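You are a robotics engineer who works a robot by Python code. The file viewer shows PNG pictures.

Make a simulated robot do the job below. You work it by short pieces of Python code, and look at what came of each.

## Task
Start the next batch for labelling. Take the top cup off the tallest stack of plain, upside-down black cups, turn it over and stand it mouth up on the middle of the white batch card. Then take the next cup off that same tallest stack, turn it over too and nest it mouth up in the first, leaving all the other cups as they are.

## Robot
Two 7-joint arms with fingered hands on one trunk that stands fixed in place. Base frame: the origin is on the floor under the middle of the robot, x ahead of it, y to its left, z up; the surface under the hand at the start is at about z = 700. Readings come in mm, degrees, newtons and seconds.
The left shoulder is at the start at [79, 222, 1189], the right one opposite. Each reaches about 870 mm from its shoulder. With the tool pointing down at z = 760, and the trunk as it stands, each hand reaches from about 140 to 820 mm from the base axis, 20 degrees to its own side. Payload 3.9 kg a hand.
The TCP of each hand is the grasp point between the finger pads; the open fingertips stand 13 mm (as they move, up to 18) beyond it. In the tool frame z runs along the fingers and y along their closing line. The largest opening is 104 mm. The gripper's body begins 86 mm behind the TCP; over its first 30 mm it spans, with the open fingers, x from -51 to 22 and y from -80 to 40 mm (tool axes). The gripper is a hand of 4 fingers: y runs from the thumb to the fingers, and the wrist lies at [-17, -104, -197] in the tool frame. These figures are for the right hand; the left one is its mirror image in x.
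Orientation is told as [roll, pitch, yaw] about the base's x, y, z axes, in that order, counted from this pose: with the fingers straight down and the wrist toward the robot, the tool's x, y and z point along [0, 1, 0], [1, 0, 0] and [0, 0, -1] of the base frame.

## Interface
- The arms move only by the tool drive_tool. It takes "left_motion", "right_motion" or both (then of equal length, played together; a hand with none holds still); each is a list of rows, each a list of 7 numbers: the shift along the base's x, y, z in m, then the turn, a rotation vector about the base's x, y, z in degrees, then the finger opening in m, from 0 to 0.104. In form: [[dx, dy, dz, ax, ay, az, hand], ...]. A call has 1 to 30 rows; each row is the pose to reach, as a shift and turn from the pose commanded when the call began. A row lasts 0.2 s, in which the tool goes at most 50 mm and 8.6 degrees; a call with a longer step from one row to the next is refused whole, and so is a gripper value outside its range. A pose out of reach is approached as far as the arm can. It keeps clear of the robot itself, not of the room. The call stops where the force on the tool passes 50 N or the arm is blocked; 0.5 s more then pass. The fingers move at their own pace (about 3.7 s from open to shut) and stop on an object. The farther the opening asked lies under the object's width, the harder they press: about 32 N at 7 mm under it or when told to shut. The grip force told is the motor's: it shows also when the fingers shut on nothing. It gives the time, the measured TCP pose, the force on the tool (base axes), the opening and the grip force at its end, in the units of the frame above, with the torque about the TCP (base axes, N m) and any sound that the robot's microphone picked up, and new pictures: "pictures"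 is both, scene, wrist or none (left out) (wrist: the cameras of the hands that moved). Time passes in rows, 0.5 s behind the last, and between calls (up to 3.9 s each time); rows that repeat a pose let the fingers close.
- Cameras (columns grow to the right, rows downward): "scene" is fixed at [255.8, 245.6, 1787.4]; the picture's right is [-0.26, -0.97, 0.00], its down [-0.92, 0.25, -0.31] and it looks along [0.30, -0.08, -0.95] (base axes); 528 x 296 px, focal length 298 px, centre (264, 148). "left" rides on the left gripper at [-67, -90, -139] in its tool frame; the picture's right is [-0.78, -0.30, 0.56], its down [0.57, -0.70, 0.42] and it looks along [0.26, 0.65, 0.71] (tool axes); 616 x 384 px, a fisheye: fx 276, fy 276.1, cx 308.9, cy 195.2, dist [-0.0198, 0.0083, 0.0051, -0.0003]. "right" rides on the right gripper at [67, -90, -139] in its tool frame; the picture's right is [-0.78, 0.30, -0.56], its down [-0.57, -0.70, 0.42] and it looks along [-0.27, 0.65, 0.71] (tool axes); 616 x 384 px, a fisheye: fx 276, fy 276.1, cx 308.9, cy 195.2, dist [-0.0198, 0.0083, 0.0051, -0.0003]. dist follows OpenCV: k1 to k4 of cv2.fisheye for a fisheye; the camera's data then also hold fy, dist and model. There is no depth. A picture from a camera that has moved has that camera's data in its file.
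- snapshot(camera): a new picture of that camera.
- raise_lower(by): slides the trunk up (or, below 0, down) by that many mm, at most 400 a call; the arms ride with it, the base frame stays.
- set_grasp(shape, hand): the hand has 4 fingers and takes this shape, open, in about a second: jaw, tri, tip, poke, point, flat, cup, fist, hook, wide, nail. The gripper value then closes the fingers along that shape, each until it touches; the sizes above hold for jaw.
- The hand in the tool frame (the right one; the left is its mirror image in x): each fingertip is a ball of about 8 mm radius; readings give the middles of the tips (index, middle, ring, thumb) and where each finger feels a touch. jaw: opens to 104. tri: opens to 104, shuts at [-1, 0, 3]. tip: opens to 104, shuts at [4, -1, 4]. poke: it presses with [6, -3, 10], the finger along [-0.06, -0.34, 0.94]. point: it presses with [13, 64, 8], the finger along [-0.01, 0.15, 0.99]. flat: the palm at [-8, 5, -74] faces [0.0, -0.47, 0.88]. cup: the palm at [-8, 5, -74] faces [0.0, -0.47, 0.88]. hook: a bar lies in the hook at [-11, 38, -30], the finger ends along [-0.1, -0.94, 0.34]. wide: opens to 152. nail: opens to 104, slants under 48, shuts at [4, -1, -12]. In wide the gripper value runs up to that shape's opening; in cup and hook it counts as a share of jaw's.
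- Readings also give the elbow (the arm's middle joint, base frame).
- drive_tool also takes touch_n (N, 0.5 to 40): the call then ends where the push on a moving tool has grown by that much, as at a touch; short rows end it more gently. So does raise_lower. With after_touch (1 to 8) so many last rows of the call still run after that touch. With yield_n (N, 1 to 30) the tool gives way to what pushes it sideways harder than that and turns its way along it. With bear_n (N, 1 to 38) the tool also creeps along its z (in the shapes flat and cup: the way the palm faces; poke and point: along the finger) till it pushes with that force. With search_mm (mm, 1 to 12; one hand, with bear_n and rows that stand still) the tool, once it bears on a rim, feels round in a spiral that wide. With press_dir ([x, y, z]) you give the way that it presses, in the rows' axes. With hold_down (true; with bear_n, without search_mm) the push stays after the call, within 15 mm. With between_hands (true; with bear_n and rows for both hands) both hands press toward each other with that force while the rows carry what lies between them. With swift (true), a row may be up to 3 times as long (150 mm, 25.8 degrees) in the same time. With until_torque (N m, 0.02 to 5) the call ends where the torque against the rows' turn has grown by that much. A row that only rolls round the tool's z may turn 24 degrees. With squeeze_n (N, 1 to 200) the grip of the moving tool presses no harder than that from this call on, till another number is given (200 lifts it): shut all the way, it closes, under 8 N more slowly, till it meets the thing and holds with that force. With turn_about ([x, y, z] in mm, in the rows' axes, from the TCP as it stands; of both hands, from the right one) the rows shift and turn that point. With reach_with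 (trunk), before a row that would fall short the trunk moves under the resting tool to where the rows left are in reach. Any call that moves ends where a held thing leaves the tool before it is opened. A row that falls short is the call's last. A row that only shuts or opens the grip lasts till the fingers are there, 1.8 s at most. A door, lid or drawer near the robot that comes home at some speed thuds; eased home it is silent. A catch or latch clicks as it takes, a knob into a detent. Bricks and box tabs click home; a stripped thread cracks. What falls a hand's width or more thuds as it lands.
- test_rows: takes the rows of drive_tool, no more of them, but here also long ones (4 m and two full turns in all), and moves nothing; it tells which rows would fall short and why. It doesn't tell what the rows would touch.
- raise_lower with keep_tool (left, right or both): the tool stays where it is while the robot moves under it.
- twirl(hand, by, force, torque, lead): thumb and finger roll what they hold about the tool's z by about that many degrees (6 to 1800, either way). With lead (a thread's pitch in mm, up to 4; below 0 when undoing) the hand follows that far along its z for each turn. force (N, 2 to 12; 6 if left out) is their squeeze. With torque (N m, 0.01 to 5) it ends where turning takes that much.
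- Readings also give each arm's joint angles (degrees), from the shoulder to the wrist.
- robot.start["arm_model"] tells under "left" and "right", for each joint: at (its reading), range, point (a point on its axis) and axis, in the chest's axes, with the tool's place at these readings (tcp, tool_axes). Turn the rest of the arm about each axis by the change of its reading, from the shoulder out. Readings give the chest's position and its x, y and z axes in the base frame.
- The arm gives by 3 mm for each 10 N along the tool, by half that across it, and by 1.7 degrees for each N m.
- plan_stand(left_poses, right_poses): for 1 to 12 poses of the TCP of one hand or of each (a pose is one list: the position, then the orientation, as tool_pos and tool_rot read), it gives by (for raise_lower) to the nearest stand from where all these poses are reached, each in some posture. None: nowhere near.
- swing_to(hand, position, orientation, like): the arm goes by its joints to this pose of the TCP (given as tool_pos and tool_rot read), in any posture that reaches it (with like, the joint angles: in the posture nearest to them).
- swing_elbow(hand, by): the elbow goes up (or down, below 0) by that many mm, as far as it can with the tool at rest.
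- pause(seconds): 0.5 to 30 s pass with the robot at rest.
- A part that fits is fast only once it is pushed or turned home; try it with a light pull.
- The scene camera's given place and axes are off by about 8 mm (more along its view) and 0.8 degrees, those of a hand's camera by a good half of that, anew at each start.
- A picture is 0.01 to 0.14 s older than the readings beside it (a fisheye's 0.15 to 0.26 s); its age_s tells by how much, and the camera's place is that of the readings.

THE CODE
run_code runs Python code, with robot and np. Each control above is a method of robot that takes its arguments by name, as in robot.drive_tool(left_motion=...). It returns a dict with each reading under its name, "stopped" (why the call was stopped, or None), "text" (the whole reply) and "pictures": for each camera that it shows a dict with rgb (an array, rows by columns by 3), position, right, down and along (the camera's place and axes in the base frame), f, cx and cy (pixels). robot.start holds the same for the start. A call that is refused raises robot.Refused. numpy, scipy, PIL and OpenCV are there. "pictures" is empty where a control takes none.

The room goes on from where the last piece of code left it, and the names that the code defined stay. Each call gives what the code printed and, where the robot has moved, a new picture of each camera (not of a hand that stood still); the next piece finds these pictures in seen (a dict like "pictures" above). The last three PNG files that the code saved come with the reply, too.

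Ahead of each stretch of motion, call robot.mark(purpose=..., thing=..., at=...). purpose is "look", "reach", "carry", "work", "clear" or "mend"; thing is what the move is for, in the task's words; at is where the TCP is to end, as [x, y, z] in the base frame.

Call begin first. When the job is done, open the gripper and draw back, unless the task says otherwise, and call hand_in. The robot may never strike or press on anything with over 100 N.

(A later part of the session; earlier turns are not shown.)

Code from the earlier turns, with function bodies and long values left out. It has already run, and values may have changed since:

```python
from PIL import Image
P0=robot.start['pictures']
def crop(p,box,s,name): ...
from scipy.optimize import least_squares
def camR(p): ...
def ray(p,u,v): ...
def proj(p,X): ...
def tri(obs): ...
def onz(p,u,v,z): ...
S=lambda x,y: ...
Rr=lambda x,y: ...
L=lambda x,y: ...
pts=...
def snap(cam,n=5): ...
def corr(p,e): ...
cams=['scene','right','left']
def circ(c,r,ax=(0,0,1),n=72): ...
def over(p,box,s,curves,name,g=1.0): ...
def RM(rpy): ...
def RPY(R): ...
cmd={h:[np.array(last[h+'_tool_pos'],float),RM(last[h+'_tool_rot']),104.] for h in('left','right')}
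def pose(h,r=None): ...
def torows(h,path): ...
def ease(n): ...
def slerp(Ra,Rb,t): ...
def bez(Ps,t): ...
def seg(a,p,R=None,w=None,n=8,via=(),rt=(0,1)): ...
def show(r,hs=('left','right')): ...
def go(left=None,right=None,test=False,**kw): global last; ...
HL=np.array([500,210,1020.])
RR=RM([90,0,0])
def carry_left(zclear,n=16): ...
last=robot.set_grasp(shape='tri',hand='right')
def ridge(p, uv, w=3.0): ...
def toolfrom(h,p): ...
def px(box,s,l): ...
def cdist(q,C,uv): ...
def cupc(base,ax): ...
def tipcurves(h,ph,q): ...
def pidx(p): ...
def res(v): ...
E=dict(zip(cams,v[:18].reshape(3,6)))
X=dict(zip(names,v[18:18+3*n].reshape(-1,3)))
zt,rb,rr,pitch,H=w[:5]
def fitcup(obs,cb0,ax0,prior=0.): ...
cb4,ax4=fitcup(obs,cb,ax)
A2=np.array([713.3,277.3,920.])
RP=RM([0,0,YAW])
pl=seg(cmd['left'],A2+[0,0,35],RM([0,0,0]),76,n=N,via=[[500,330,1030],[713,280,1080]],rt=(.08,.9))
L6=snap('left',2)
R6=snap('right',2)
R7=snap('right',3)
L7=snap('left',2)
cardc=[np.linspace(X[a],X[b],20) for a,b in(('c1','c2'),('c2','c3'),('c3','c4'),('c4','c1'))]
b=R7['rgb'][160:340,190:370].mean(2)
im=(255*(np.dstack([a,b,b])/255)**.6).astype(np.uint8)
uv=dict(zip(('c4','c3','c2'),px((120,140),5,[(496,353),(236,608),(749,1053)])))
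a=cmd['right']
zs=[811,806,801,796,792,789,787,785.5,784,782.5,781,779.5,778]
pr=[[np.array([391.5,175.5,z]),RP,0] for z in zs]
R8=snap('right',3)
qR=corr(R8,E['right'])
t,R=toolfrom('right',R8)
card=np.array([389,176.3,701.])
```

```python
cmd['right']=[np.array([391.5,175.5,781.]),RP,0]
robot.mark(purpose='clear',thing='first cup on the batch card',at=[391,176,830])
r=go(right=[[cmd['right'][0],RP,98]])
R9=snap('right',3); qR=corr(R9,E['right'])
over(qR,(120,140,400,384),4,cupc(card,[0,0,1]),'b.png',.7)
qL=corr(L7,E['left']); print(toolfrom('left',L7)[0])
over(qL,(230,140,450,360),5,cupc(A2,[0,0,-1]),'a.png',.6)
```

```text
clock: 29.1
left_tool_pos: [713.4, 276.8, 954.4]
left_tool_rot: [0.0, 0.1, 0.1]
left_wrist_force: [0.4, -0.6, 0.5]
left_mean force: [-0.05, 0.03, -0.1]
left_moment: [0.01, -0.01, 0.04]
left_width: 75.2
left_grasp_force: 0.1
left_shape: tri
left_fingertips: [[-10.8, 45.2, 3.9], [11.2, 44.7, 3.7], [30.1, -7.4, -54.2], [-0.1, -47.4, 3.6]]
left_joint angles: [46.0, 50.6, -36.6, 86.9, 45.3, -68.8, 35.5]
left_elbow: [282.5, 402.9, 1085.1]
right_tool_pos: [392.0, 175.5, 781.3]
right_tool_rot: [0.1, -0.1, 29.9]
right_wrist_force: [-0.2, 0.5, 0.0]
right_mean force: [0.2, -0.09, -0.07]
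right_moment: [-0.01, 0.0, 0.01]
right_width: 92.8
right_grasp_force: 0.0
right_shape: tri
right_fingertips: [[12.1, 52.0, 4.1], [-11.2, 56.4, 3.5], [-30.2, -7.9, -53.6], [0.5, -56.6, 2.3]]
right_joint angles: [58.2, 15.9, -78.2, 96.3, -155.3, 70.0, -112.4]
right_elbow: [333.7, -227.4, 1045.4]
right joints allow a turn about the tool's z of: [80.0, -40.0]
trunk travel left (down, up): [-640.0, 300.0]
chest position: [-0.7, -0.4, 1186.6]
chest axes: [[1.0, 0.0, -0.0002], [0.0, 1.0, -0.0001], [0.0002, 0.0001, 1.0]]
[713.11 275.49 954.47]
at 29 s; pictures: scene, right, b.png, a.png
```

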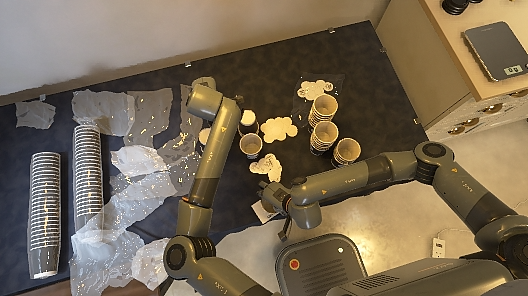

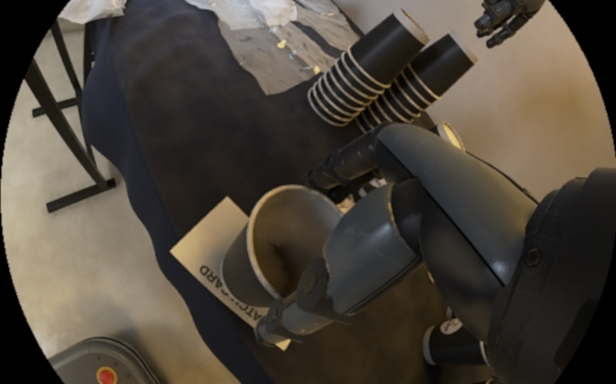

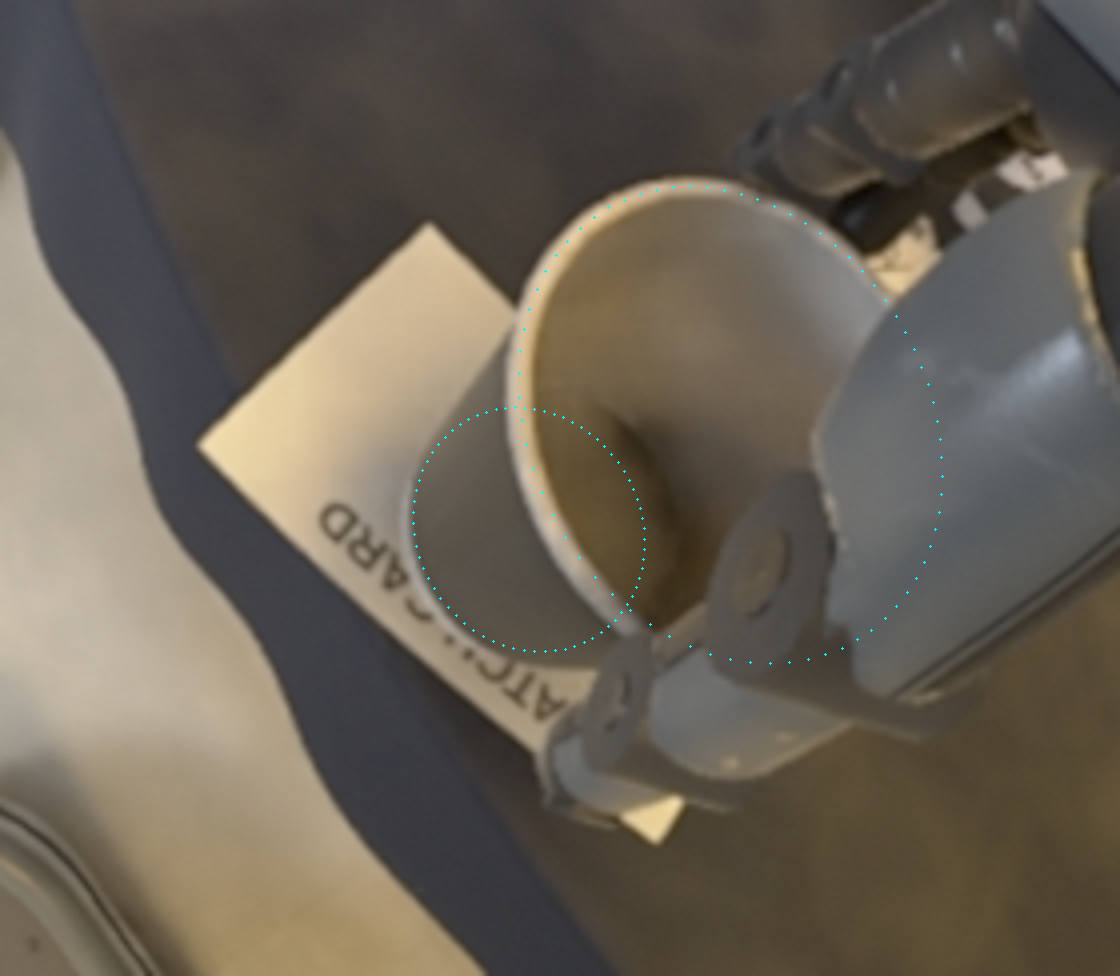

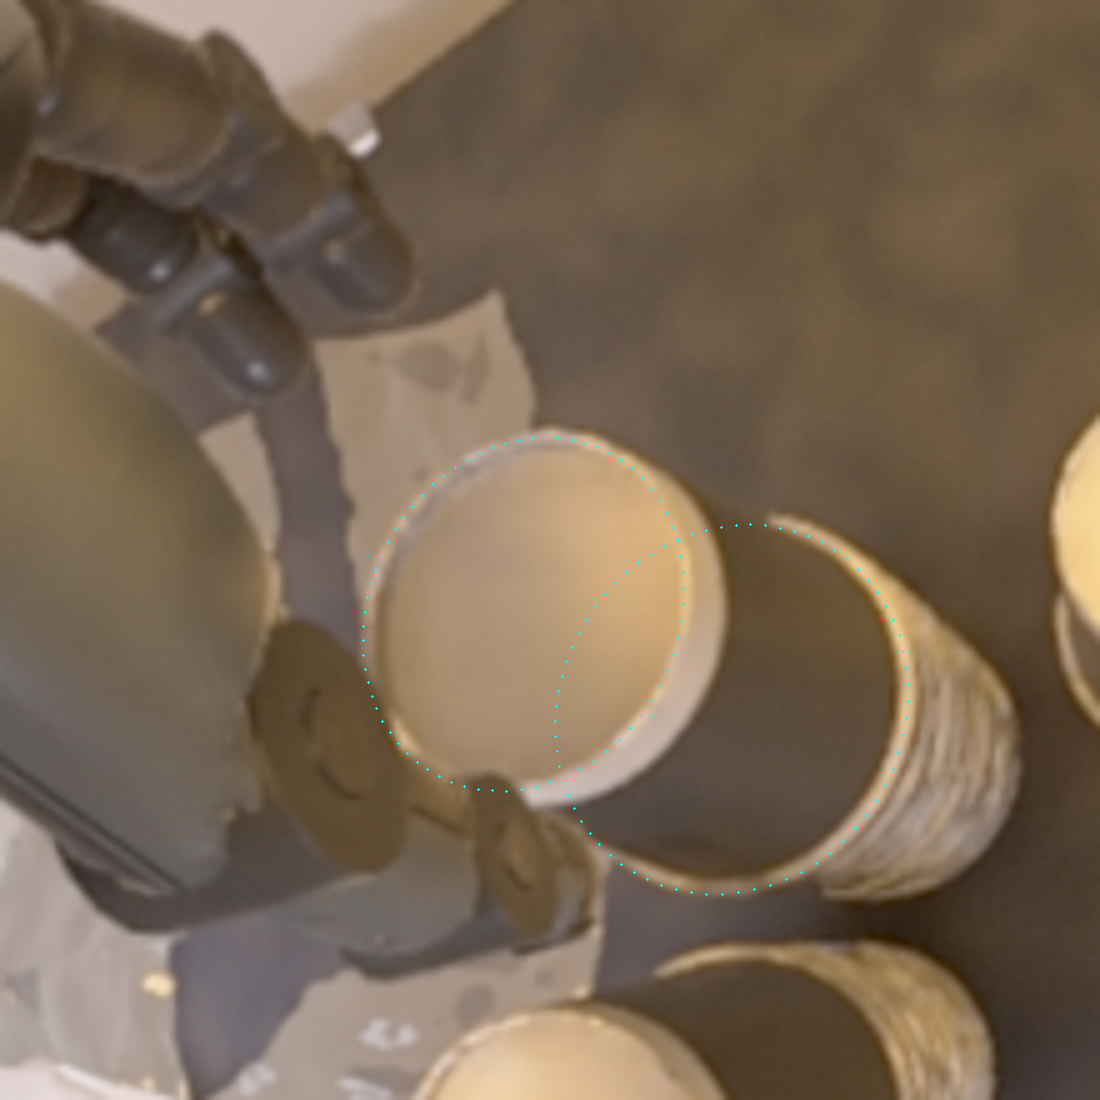

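```python
robot.mark(purpose='reach',thing='next cup of the tallest stack',at=[713.5,277.5,910])
r=go(left=seg(cmd['left'],[713.8,278,909.5],None,76,n=5),right=seg(cmd['right'],[391.5,175.5,835],None,104,n=5))
err=pose('left')[0]-[713.5,277.3,910]; print(err)
if np.abs(err).max()<2.5 and not r['stopped']:
    r=go(left=[[cmd['left'][0],cmd['left'][1],0]],squeeze_n=5)
    if 45<r['left_width']<60 and r['left_grasp_force']>3:
        Rb=snap('right',2)
        robot.mark(purpose='carry',thing='second cup, off the tallest stack',at=[713.5,278,1010])
        r=go(left=seg(cmd['left'],cmd['left'][0]+[0,0,40],n=7))
        Ra=snap('right',2)
        im=np.hstack([Rb['rgb'][0:170,280:500],Ra['rgb'][0:170,280:500]]).astype(np.uint8)
        Image.fromarray(im).resize((440*3,170*3),Image.BICUBIC).save('a.png')
```

```text
clock: 30.5
left_tool_pos: [714.0, 275.4, 910.1]
left_tool_rot: [0.0, 0.1, 0.0]
left_wrist_force: [0.1, 0.3, 0.3]
left_moment: [-0.01, -0.04, -0.03]
left_width: 75.2
left_grasp_force: 0.1
left_shape: tri
left_fingertips: [[-10.8, 45.2, 3.9], [11.2, 44.7, 3.7], [30.1, -7.4, -54.2], [-0.1, -47.4, 3.6]]
left_joint angles: [43.2, 48.3, -38.3, 84.1, 42.3, -64.0, 35.7]
left_elbow: [279.4, 402.8, 1068.1]
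right_tool_pos: [392.5, 175.6, 834.1]
right_tool_rot: [0.1, -0.1, 29.9]
right_wrist_force: [0.0, -0.5, 0.0]
right_moment: [-0.01, 0.02, 0.0]
right_width: 96.1
right_grasp_force: 0.1
right_shape: tri
right_fingertips: [[12.4, 58.9, 3.8], [-10.4, 59.1, 4.5], [-30.2, -7.9, -53.6], [-0.3, -59.9, 0.4]]
right_joint angles: [62.5, 17.8, -74.5, 101.3, -150.1, 74.9, -113.1]
right_elbow: [348.1, -236.6, 1067.0]
left joints allow a turn about the tool's z of: [70.0, -100.0]
right joints allow a turn about the tool's z of: [100.0, -40.0]
trunk travel left (down, up): [-640.0, 300.0]
chest position: [-0.7, -0.5, 1186.6]
chest axes: [[1.0, 0.0, -0.0002], [0.0, 1.0, -0.0001], [0.0002, 0.0001, 1.0]]
[ 0.5 -1.9  0.1]
clock: 32.4
left_tool_pos: [714.0, 275.5, 910.6]
left_tool_rot: [0.0, 0.1, 0.1]
left_wrist_force: [0.0, 0.3, -0.3]
left_mean force: [0.16, 0.06, 0.02]
left_moment: [0.0, -0.01, -0.01]
left_width: 52.2
left_grasp_force: 4.7
left_shape: tri
left_fingertips: [[-9.5, 33.4, 3.1], [10.3, 32.7, 4.1], [29.8, -7.2, -59.3], [-0.4, -36.9, 2.7]]
left_touch: [[-7.3, 26.7, 5.5], [9.1, 28.4, 5.0], -, [-0.5, -30.3, 4.0]]
left_joint angles: [43.2, 48.3, -38.2, 84.1, 42.3, -64.0, 35.7]
left_elbow: [279.4, 402.8, 1068.1]
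right_tool_pos: [392.1, 175.6, 833.8]
right_tool_rot: [0.1, -0.1, 29.9]
right_wrist_force: [-0.7, -1.2, -0.2]
right_mean force: [0.04, 0.04, -0.02]
right_moment: [0.03, -0.02, 0.04]
right_width: 96.1
right_grasp_force: 0.1
right_shape: tri
right_fingertips: [[12.4, 58.9, 3.8], [-10.4, 59.1, 4.5], [-30.2, -7.9, -53.6], [-0.3, -59.9, 0.4]]
right_joint angles: [62.5, 17.8, -74.6, 101.3, -150.1, 74.9, -113.1]
right_elbow: [348.1, -233.9, 1071.2]
left joints allow a turn about the tool's z of: [70.0, -100.0]
trunk travel left (down, up): [-640.0, 300.0]
chest position: [-0.7, -0.5, 1186.6]
chest axes: [[1.0, 0.0, -0.0001], [0.0, 1.0, -0.0001], [0.0001, 0.0001, 1.0]]
clock: 34.8
left_tool_pos: [714.2, 276.6, 949.2]
left_tool_rot: [0.0, 0.1, 0.1]
left_wrist_force: [-0.2, -0.2, -0.1]
left_moment: [-0.01, -0.02, 0.0]
left_width: 50.4
left_grasp_force: 4.5
left_shape: tri
left_fingertips: [[-10.0, 32.2, 3.9], [11.5, 32.5, 4.0], [29.9, -4.7, -62.8], [-1.8, -35.1, 3.4]]
left_touch: [[-8.6, 25.6, 5.5], [8.3, 26.2, 3.7], -, [-0.1, -28.6, 4.4]]
left_joint angles: [45.5, 49.8, -36.3, 86.3, 44.5, -68.3, 35.2]
left_elbow: [281.3, 405.1, 1079.8]
right_tool_pos: [392.2, 175.6, 833.8]
right_tool_rot: [0.1, -0.1, 29.9]
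right_wrist_force: [-1.0, 0.6, 0.0]
right_moment: [0.0, -0.02, 0.02]
right_width: 96.1
right_grasp_force: 0.1
right_shape: tri
right_fingertips: [[12.4, 58.9, 3.8], [-10.4, 59.1, 4.5], [-30.2, -7.9, -53.6], [-0.3, -59.9, 0.4]]
right_joint angles: [62.5, 17.8, -74.6, 101.3, -150.1, 74.9, -113.1]
right_elbow: [348.1, -233.9, 1071.2]
left joints allow a turn about the tool's z of: [70.0, -100.0]
trunk travel left (down, up): [-640.0, 300.0]
chest position: [-0.7, -0.5, 1186.6]
chest axes: [[1.0, 0.0, -0.0002], [0.0, 1.0, -0.0001], [0.0002, 0.0001, 1.0]]
at 35 s; pictures: scene, right, left, a.png
```

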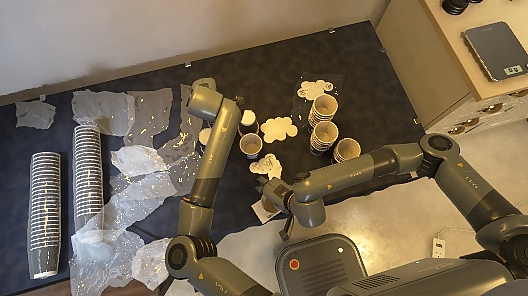

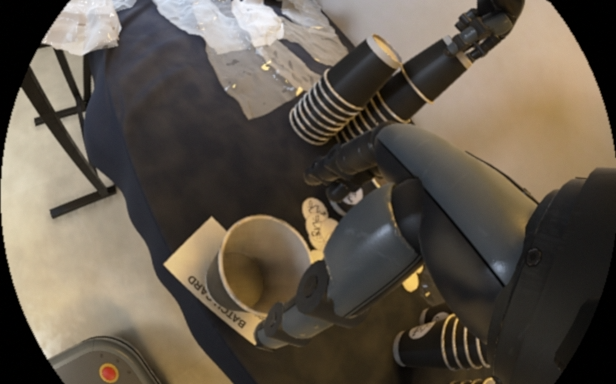

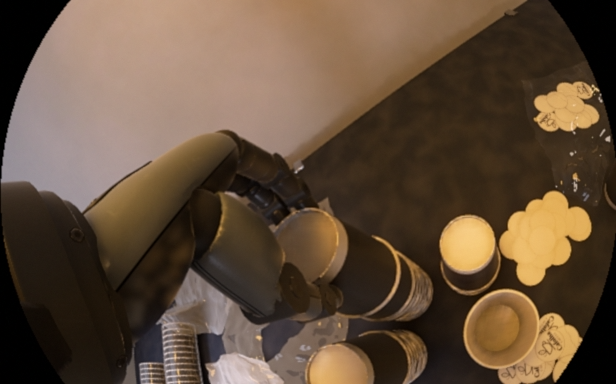

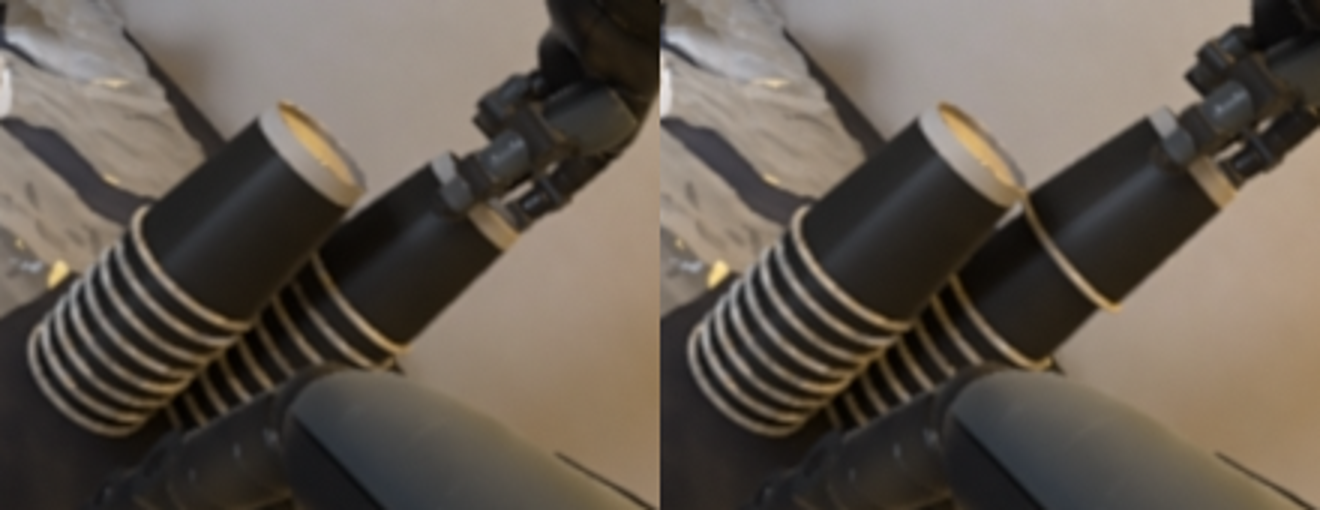

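```python
R10=Ra
pl=carry_left(1000); print(len(pl))
pr=seg(cmd['right'],HL+[0,-115,0],RR,104,n=len(pl),via=[[392,150,930],[470,70,1015]],rt=(0.03,.95))
d=[min(np.linalg.norm(circ(a[0]+a[1][:,2]*82,41,a[1][:,2])-(b[0]+b[1]@np.array(f)),axis=1).min() for f in last['right_fingertips']) for a,b in zip(pl,pr)]
print(np.array(d))
go(left=pl,right=pr,test=True)
robot.mark(purpose='carry',thing='second cup, turned on its side toward the right hand',at=list(map(float,HL)))
r=go(left=pl,right=pr)
L11=snap('left',2);R11=snap('right',2);S11=snap('scene',2)
for h,p in(('left',L11),('right',R11)):
    t,R=toolfrom(h,p); print(h,t,RPY(R))
qR=corr(R11,E['right']);qS=corr(S11,E['scene']);qL=corr(L11,E['left'])
t,R=toolfrom('left',L11); cs=cupc(t+R@[1,-1,-6],R[:,2])
over(qR,(160,120,420,384),4,cs,'a.png',.6)
over(qL,(250,160,470,360),5,cs,'b.png',.6)
over(qS,(220,105,330,225),9,cs,'c.png',.6)
```

```text
20
[240.62 240.97 240.77 240.73 235.71 225.19 209.02 189.68 167.81 144.1  119.37  94.55  71.24  52.13  42.2   42.28  40.17  35.52  34.16  34.26]
every row is in reach
left fingertips at the last pose, as now bent (base frame): [[530.0, 205.0, 1030.0], [531.0, 205.0, 1009.0], [494.0, 272.0, 990.0], [464.0, 206.0, 1021.0]]
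right fingertips at the last pose, as now bent (base frame): [[558.0, 98.0, 1032.0], [558.0, 99.0, 1009.0], [492.0, 41.0, 990.0], [439.0, 96.0, 1020.0]]
clock: 41.9
left_tool_pos: [498.2, 208.5, 1019.1]
left_tool_rot: [-89.9, 0.3, 0.1]
left_wrist_force: [0.1, 0.3, -0.8]
left_moment: [-0.03, -0.01, -0.01]
left_width: 48.2
left_grasp_force: 4.5
left_shape: tri
left_fingertips: [[-9.9, 31.2, 3.7], [11.5, 32.5, 4.0], [29.9, -4.7, -62.8], [0.1, -35.3, 2.7]]
left_touch: [[-7.5, 25.3, 5.1], [8.9, 25.9, 4.6], -, [0.6, -27.5, 3.3]]
left_joint angles: [-9.5, 29.2, 15.4, 120.3, 106.4, -56.6, 30.0]
left_elbow: [46.6, 373.6, 938.8]
right_tool_pos: [499.2, 96.1, 1019.5]
right_tool_rot: [89.8, 0.0, 0.2]
right_wrist_force: [0.0, -0.6, 1.2]
right_moment: [-0.02, 0.02, -0.03]
right_width: 96.1
right_grasp_force: 0.0
right_shape: tri
right_fingertips: [[12.4, 58.9, 3.8], [-10.9, 59.7, 4.2], [-30.2, -7.9, -53.6], [-0.3, -59.9, 0.4]]
right_joint angles: [27.4, 44.4, -46.0, 108.3, -127.2, 2.4, -92.6]
right_elbow: [223.4, -399.4, 1007.3]
left joints allow a turn about the tool's z of: [120.0, -170.0]
right joints allow a turn about the tool's z of: [360.0, -140.0]
trunk travel left (down, up): [-640.0, 300.0]
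chest position: [-0.6, -0.4, 1186.6]
chest axes: [[1.0, 0.0, -0.0002], [0.0, 1.0, -0.0002], [0.0002, 0.0002, 1.0]]
left [ 498.36  208.59 1022.23] [-90.04   0.3    0.19]
right [ 498.71   94.1  1020.15] [89.72 -0.09  0.2 ]
at 43 s; pictures: scene, right, left, a.png, b.png, c.png
```

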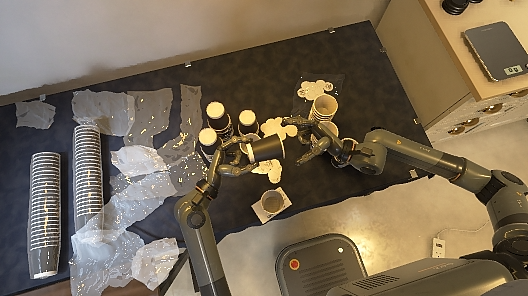

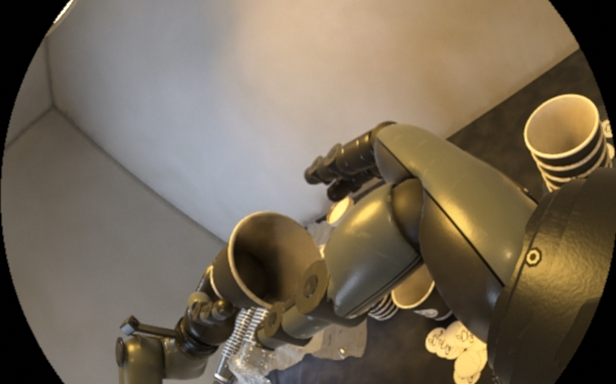

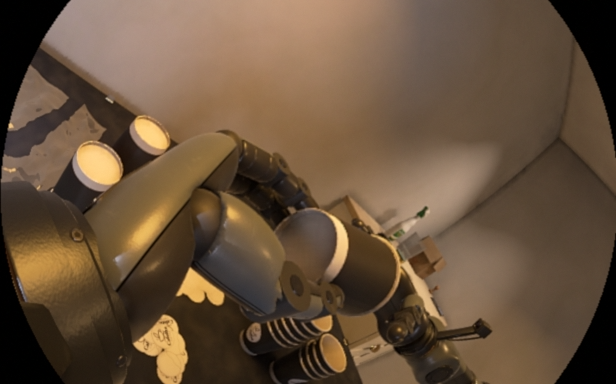

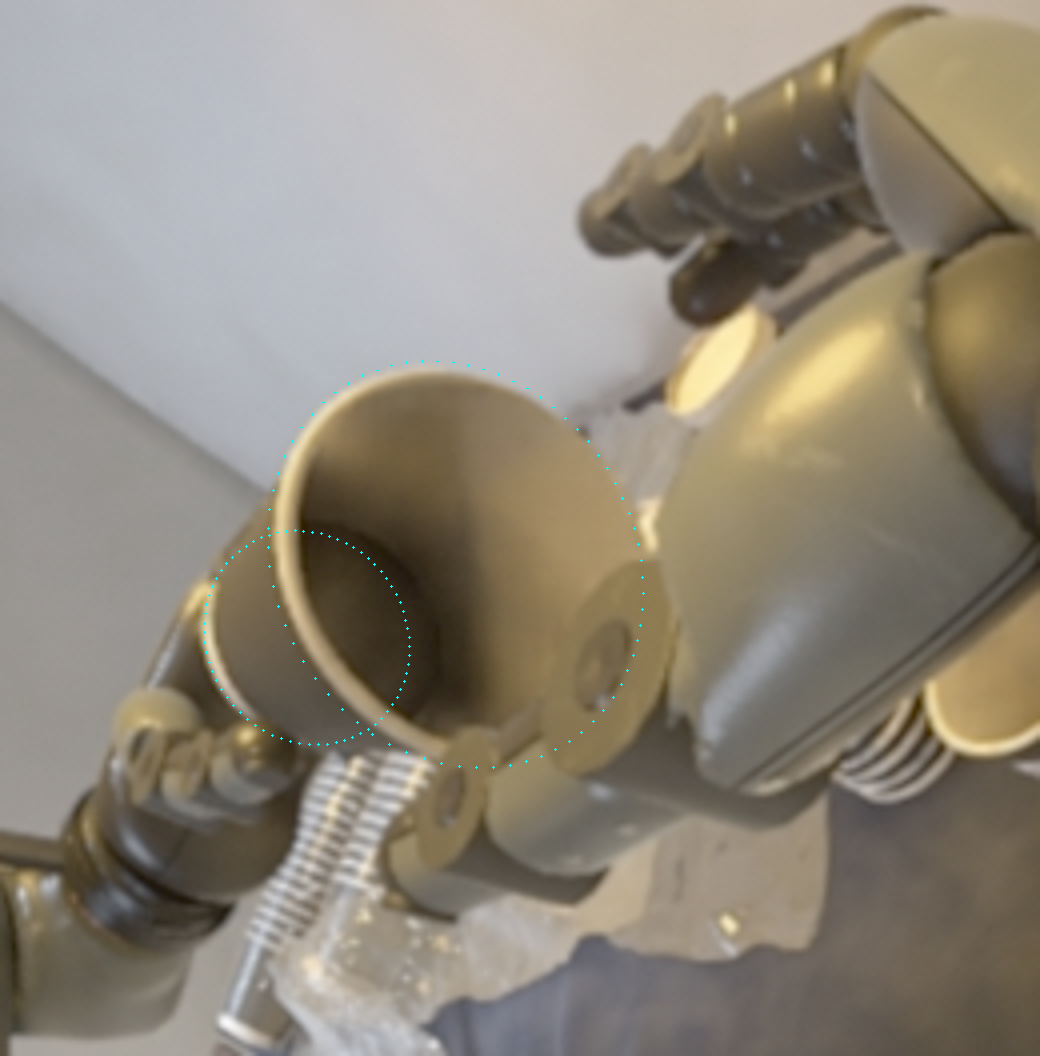

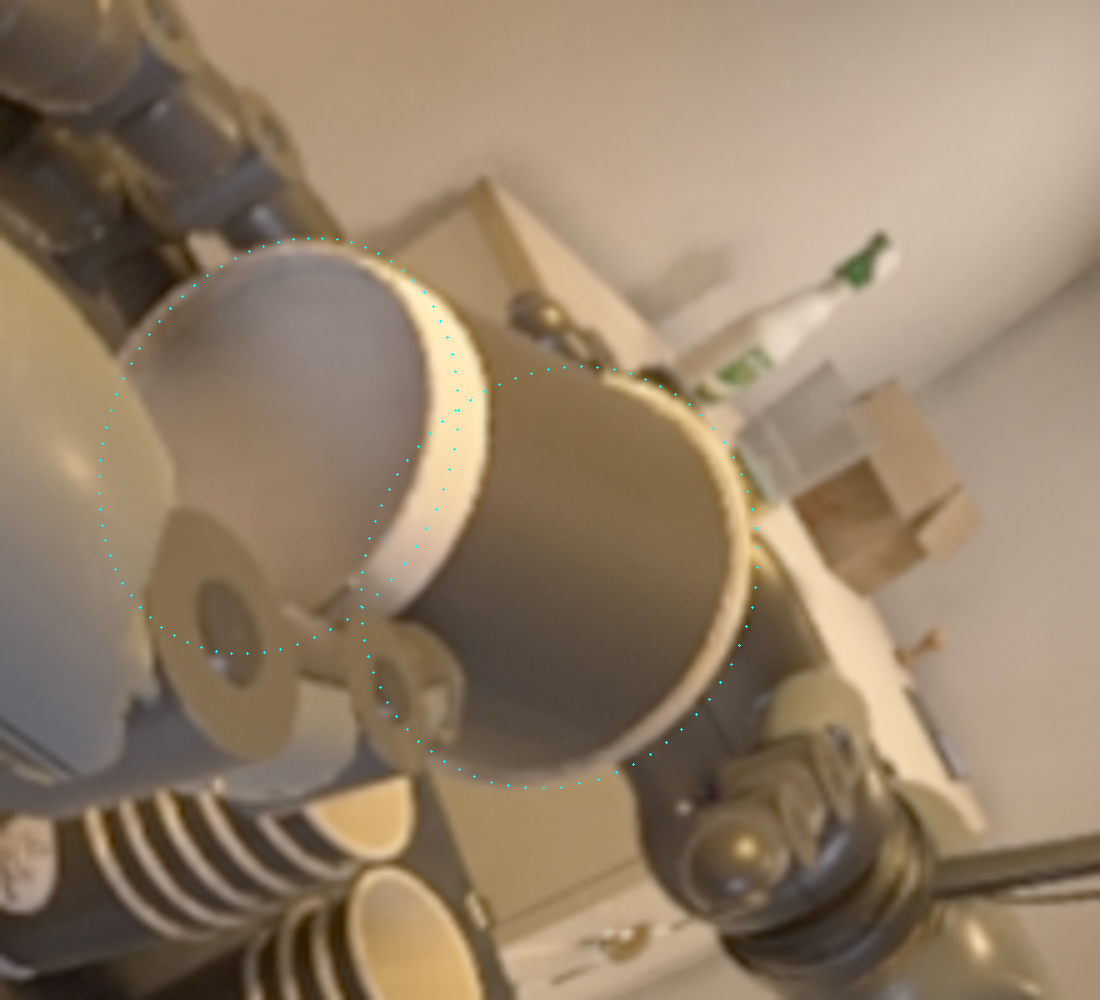

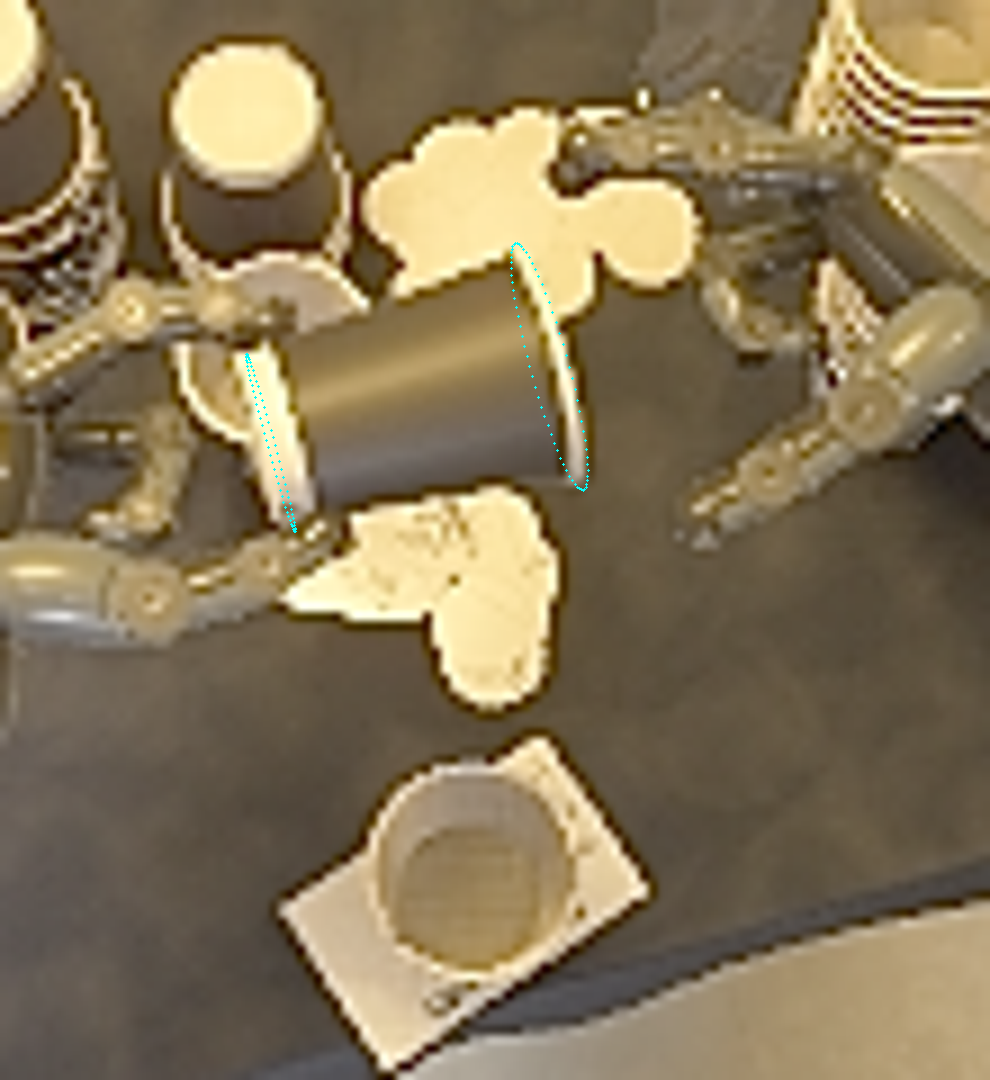

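```python
obs=[(qR,1,px((160,120),4,[(286,530),(296,460),(345,397),(430,369),(510,386),(575,440),(302,615),(350,693),(425,745)])),
(qL,1,px((250,160),5,[(615,379),(685,408),(732,490),(733,590),(690,690),(620,752)])),
(qL,0,px((250,160),5,[(145,332),(220,272),(310,245),(390,275),(432,380),(417,480),(365,570)])),
(qS,1,px((220,105),9,[(557,345),(573,405),(580,455)]))]
cb,ax=fitcup(obs,cb4,ax4)
for h,p in(('left',L11),('right',R11)):
    t,R=toolfrom(h,p); print(h,'base',R.T@(cb-t),'mouth',R.T@(cb+H*ax-t))
# first cup
q9=corr(R9,E['right']); q10=corr(R10,E['right'])
uv9=px((120,140),4,[(520,370),(535,285),(590,217),(685,186),(780,208),(860,268),(530,470),(570,560),(620,618)])
rg=ridge(R10,proj(q10,cupc(card,[0,0,1])[1]),4); uv10=rg[rg[:,2]>15,:2]; print(len(uv10))
for nm,ob in(('9',[(q9,uv9)]),('10',[(q10,uv10)]),('both',[(q9,uv9),(q10,uv10)])):
    s=least_squares(lambda c:np.concatenate([cdist(q,circ(c,rr),u) for q,u in ob]),card+[0,0,87],loss='soft_l1'); print(nm,s.x,s.cost)
print(toolfrom('right',R9)[0],toolfrom('right',R10)[0])
```

```text
rms 1.2809768737677598 base [ 497.59  216.02 1018.52] mouth [ 499.56  127.59 1018.59] axis [ 0.02 -1.    0.  ]
left base [ 3.7  -0.73 -7.44] mouth [ 3.69  0.95 81.  ]
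right base [ -1.03  -0.7  121.93] mouth [-1.4   0.96 33.49]
44
9 [385.95 175.43 791.6 ] 1.1059386226196732
10 [386.43 175.93 791.51] 1.7201819592144436
both [386.54 175.9  791.14] 3.88491124338909
[390.01 175.73 781.31] [390.98 176.14 834.07]
at 43 s; pictures: none, as the robot has not moved
```

```python
cup1=np.array([386.5,176,702.])
robot.mark(purpose='reach',thing='rim of the second cup, to turn it mouth up',at=[500,133,1019])
r=go(right=seg(cmd['right'],[500.3,133,1018.5],None,96,n=5))
L12=snap('left',2);R12=snap('right',2);S12=snap('scene',2)
for h,p in(('left',L12),('right',R12)):
    t,R=toolfrom(h,p); print(h,t,RPY(R))
qR=corr(R12,E['right']);qS=corr(S12,E['scene']);qL=corr(L12,E['left'])
over(qR,(160,120,420,384),4,cupc(cb,ax)+tipcurves('right',R12,qR),'a.png',.6)
over(qS,(220,105,330,195),9,[],'c.png',.6)
```

```text
clock: 45.1
left_tool_pos: [498.2, 208.4, 1019.3]
left_tool_rot: [-89.9, 0.4, 0.0]
left_wrist_force: [0.3, 0.0, -0.2]
left_moment: [0.0, 0.01, 0.0]
left_width: 48.2
left_grasp_force: 5.0
left_shape: tri
left_fingertips: [[-9.9, 31.2, 3.7], [11.5, 32.5, 4.0], [29.9, -4.7, -62.8], [0.5, -35.2, 3.5]]
left_touch: [[-6.9, 25.4, 4.5], [8.9, 26.0, 5.2], -, [0.1, -28.5, 3.0]]
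left_joint angles: [-9.5, 29.2, 15.4, 120.3, 106.4, -56.6, 30.1]
left_elbow: [46.9, 369.7, 936.9]
right_tool_pos: [499.5, 132.2, 1017.5]
right_tool_rot: [89.8, -0.1, 0.2]
right_wrist_force: [0.2, 0.3, -0.1]
right_moment: [0.0, 0.0, 0.01]
right_width: 92.4
right_grasp_force: 0.1
right_shape: tri
right_fingertips: [[11.5, 55.8, 4.7], [-11.0, 56.5, 4.0], [-30.2, -7.9, -53.6], [-0.1, -56.9, 2.6]]
right_joint angles: [25.6, 34.7, -43.7, 105.5, -131.5, 7.2, -95.6]
right_elbow: [220.7, -362.5, 970.7]
right joints allow a turn about the tool's z of: [250.0, -140.0]
trunk travel left (down, up): [-640.0, 300.0]
chest position: [-0.8, -0.4, 1186.6]
chest axes: [[1.0, 0.0, -0.0001], [0.0, 1.0, -0.0002], [0.0001, 0.0002, 1.0]]
left [ 498.35  208.8  1022.28] [-90.02   0.3    0.18]
right [ 498.27  132.13 1019.35] [89.87 -0.17  0.17]
at 45 s; pictures: scene, right, a.png, c.png
```

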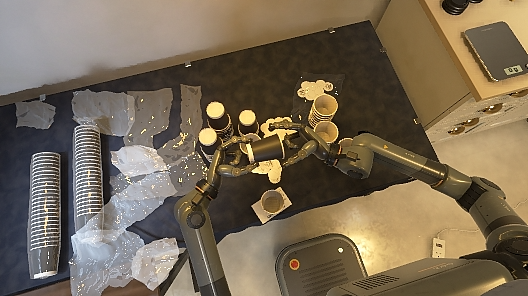

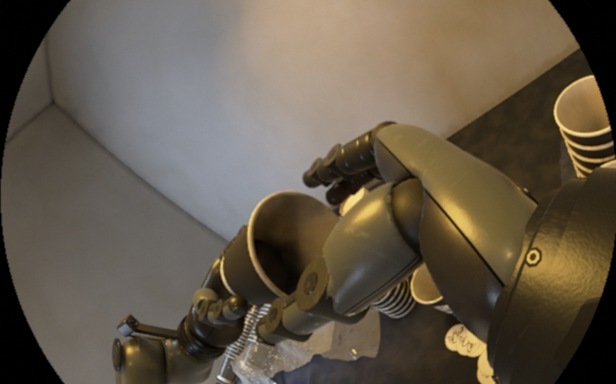

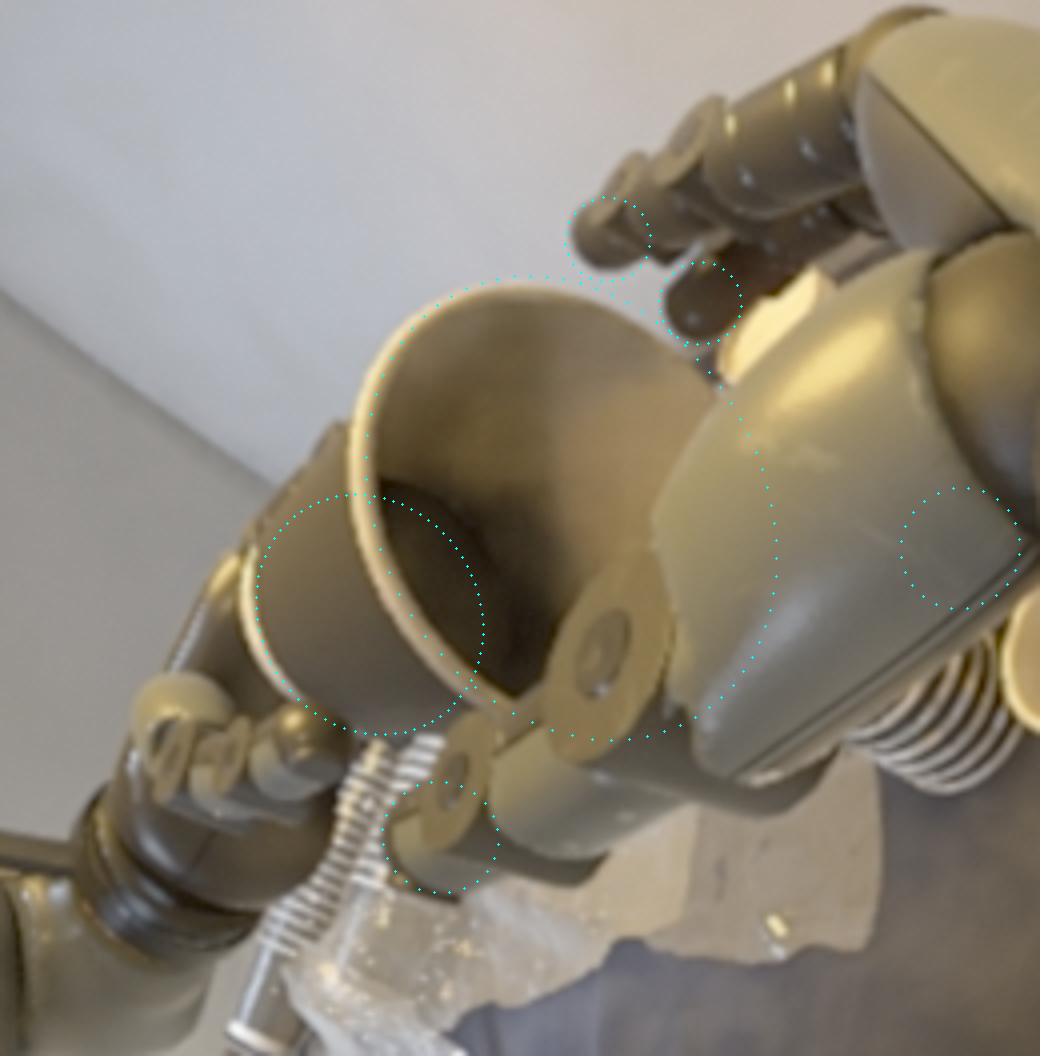

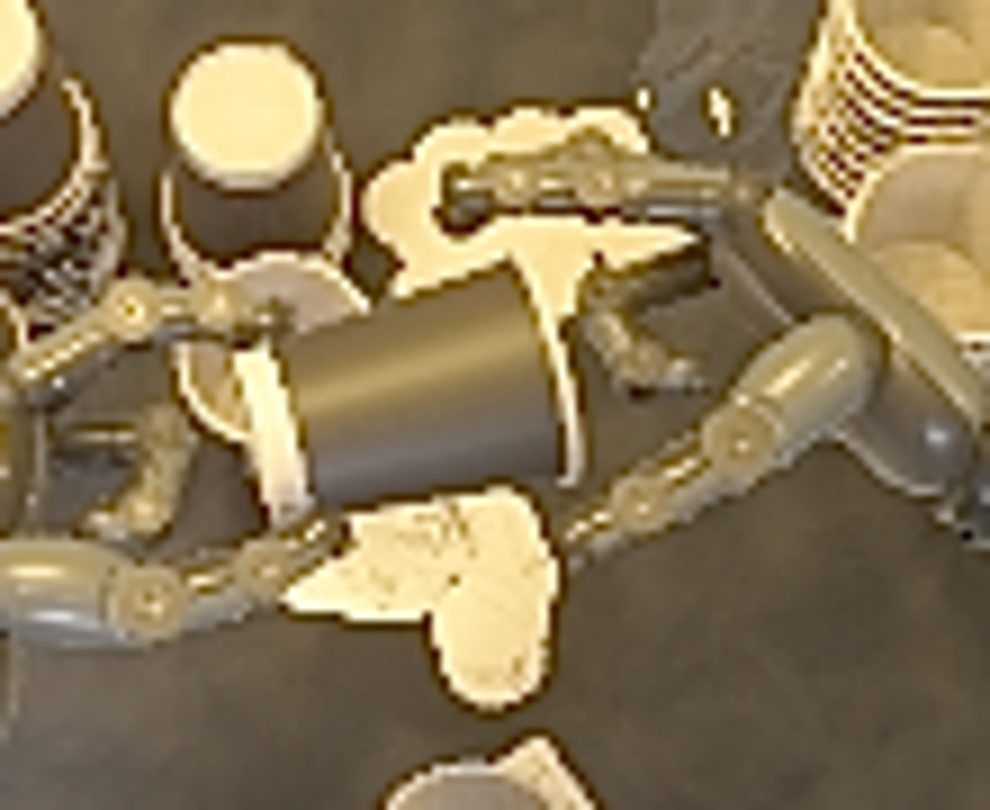

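```python
r=go(right=[[cmd['right'][0],cmd['right'][1],0]],squeeze_n=3.5)
tc=r.get('right_touch'); print(repr(tc))
nt=sum(isinstance(x,(list,tuple,np.ndarray)) for x in tc) if not isinstance(tc,str) else tc.count('[')-1
if nt>=3 and 55<r['right_width']<75:
    robot.mark(purpose='clear',thing='second cup (left hand lets go)',at=[500,210,1020])
    r=go(left=[[cmd['left'][0],cmd['left'][1],76]])
L13=snap('left',2);R13=snap('right',2)
qR=corr(R13,E['right']);qL=corr(L13,E['left'])
t,R=toolfrom('right',R13); cs=cupc(t+R@[0,-1.5,83],-R[:,2])
over(qR,(160,120,420,384),4,cs,'a.png',.6)
over(qL,(250,160,470,360),5,cs,'b.png',.6)
```

```text
clock: 47.2
left_tool_pos: [498.2, 208.0, 1019.4]
left_tool_rot: [-89.9, 0.4, 0.0]
left_wrist_force: [-0.4, 0.0, 0.4]
left_mean force: [0.02, -0.22, -0.23]
left_moment: [0.03, 0.03, 0.01]
left_width: 48.2
left_grasp_force: 5.0
left_shape: tri
left_fingertips: [[-9.9, 31.2, 3.7], [10.7, 30.4, 4.0], [29.9, -4.7, -62.8], [-0.6, -34.0, 3.0]]
left_touch: [[-6.6, 25.3, 5.6], [9.2, 25.1, 5.4], -, [0.5, -26.7, 3.4]]
left_joint angles: [-9.5, 29.2, 15.3, 120.4, 106.4, -56.6, 30.1]
left_elbow: [49.2, 373.5, 934.7]
right_tool_pos: [499.8, 132.6, 1017.4]
right_tool_rot: [89.8, 0.0, 0.1]
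right_wrist_force: [0.7, 0.4, 0.6]
right_mean force: [-0.17, 0.31, 0.03]
right_moment: [-0.01, 0.02, -0.06]
right_width: 61.7
right_grasp_force: 3.5
right_shape: tri
right_fingertips: [[10.1, 37.8, 4.1], [-10.7, 36.5, 3.8], [-29.8, -6.9, -58.8], [-1.0, -42.1, 3.2]]
right_touch: [[8.6, 33.5, -1.8], [-9.1, 31.0, 2.7], -, [0.0, -36.8, -5.0]]
right_joint angles: [25.6, 34.5, -43.7, 105.4, -131.6, 7.3, -95.6]
right_elbow: [220.7, -362.5, 970.7]
right joints allow a turn about the tool's z of: [250.0, -140.0]
trunk travel left (down, up): [-640.0, 300.0]
chest position: [-0.7, -0.5, 1186.6]
chest axes: [[1.0, 0.0, -0.0001], [0.0, 1.0, -0.0001], [0.0001, 0.0001, 1.0]]
[[8.6, 33.5, -1.8], [-9.1, 31.0, 2.7], None, [0.0, -36.8, -5.0]]
clock: 48.5
left_tool_pos: [498.3, 208.3, 1019.4]
left_tool_rot: [-89.9, 0.4, 0.0]
left_wrist_force: [0.0, 0.0, 0.7]
left_mean force: [-0.17, -0.33, 0.07]
left_moment: [0.0, 0.01, -0.02]
left_width: 76.4
left_grasp_force: 0.0
left_shape: tri
left_fingertips: [[-11.4, 45.3, 4.1], [10.9, 45.2, 3.3], [29.9, -6.4, -55.0], [-0.1, -47.2, 2.9]]
left_joint angles: [-9.5, 29.2, 15.4, 120.3, 106.4, -56.6, 30.1]
left_elbow: [49.2, 373.5, 934.7]
right_tool_pos: [499.7, 132.4, 1017.4]
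right_tool_rot: [89.8, 0.0, 0.1]
right_wrist_force: [-0.7, 0.0, 0.1]
right_mean force: [0.03, 0.27, 0.03]
right_moment: [-0.01, 0.02, 0.01]
right_width: 61.1
right_grasp_force: 3.8
right_shape: tri
right_fingertips: [[9.9, 36.9, 4.2], [-10.6, 36.0, 4.2], [-29.3, -7.7, -59.7], [0.3, -43.3, 1.9]]
right_touch: [[8.0, 33.9, -1.0], [-9.1, 31.0, 3.5], -, [0.1, -38.1, -5.8]]
right_joint angles: [25.6, 34.6, -43.7, 105.4, -131.6, 7.3, -95.6]
right_elbow: [220.7, -362.5, 970.7]
left joints allow a turn about the tool's z of: [120.0, -170.0]
trunk travel left (down, up): [-640.0, 300.0]
chest position: [-0.7, -0.5, 1186.6]
chest axes: [[1.0, 0.0, -0.0001], [0.0, 1.0, -0.0001], [0.0001, 0.0001, 1.0]]
at 49 s; pictures: scene, right, left, a.png, b.png
```

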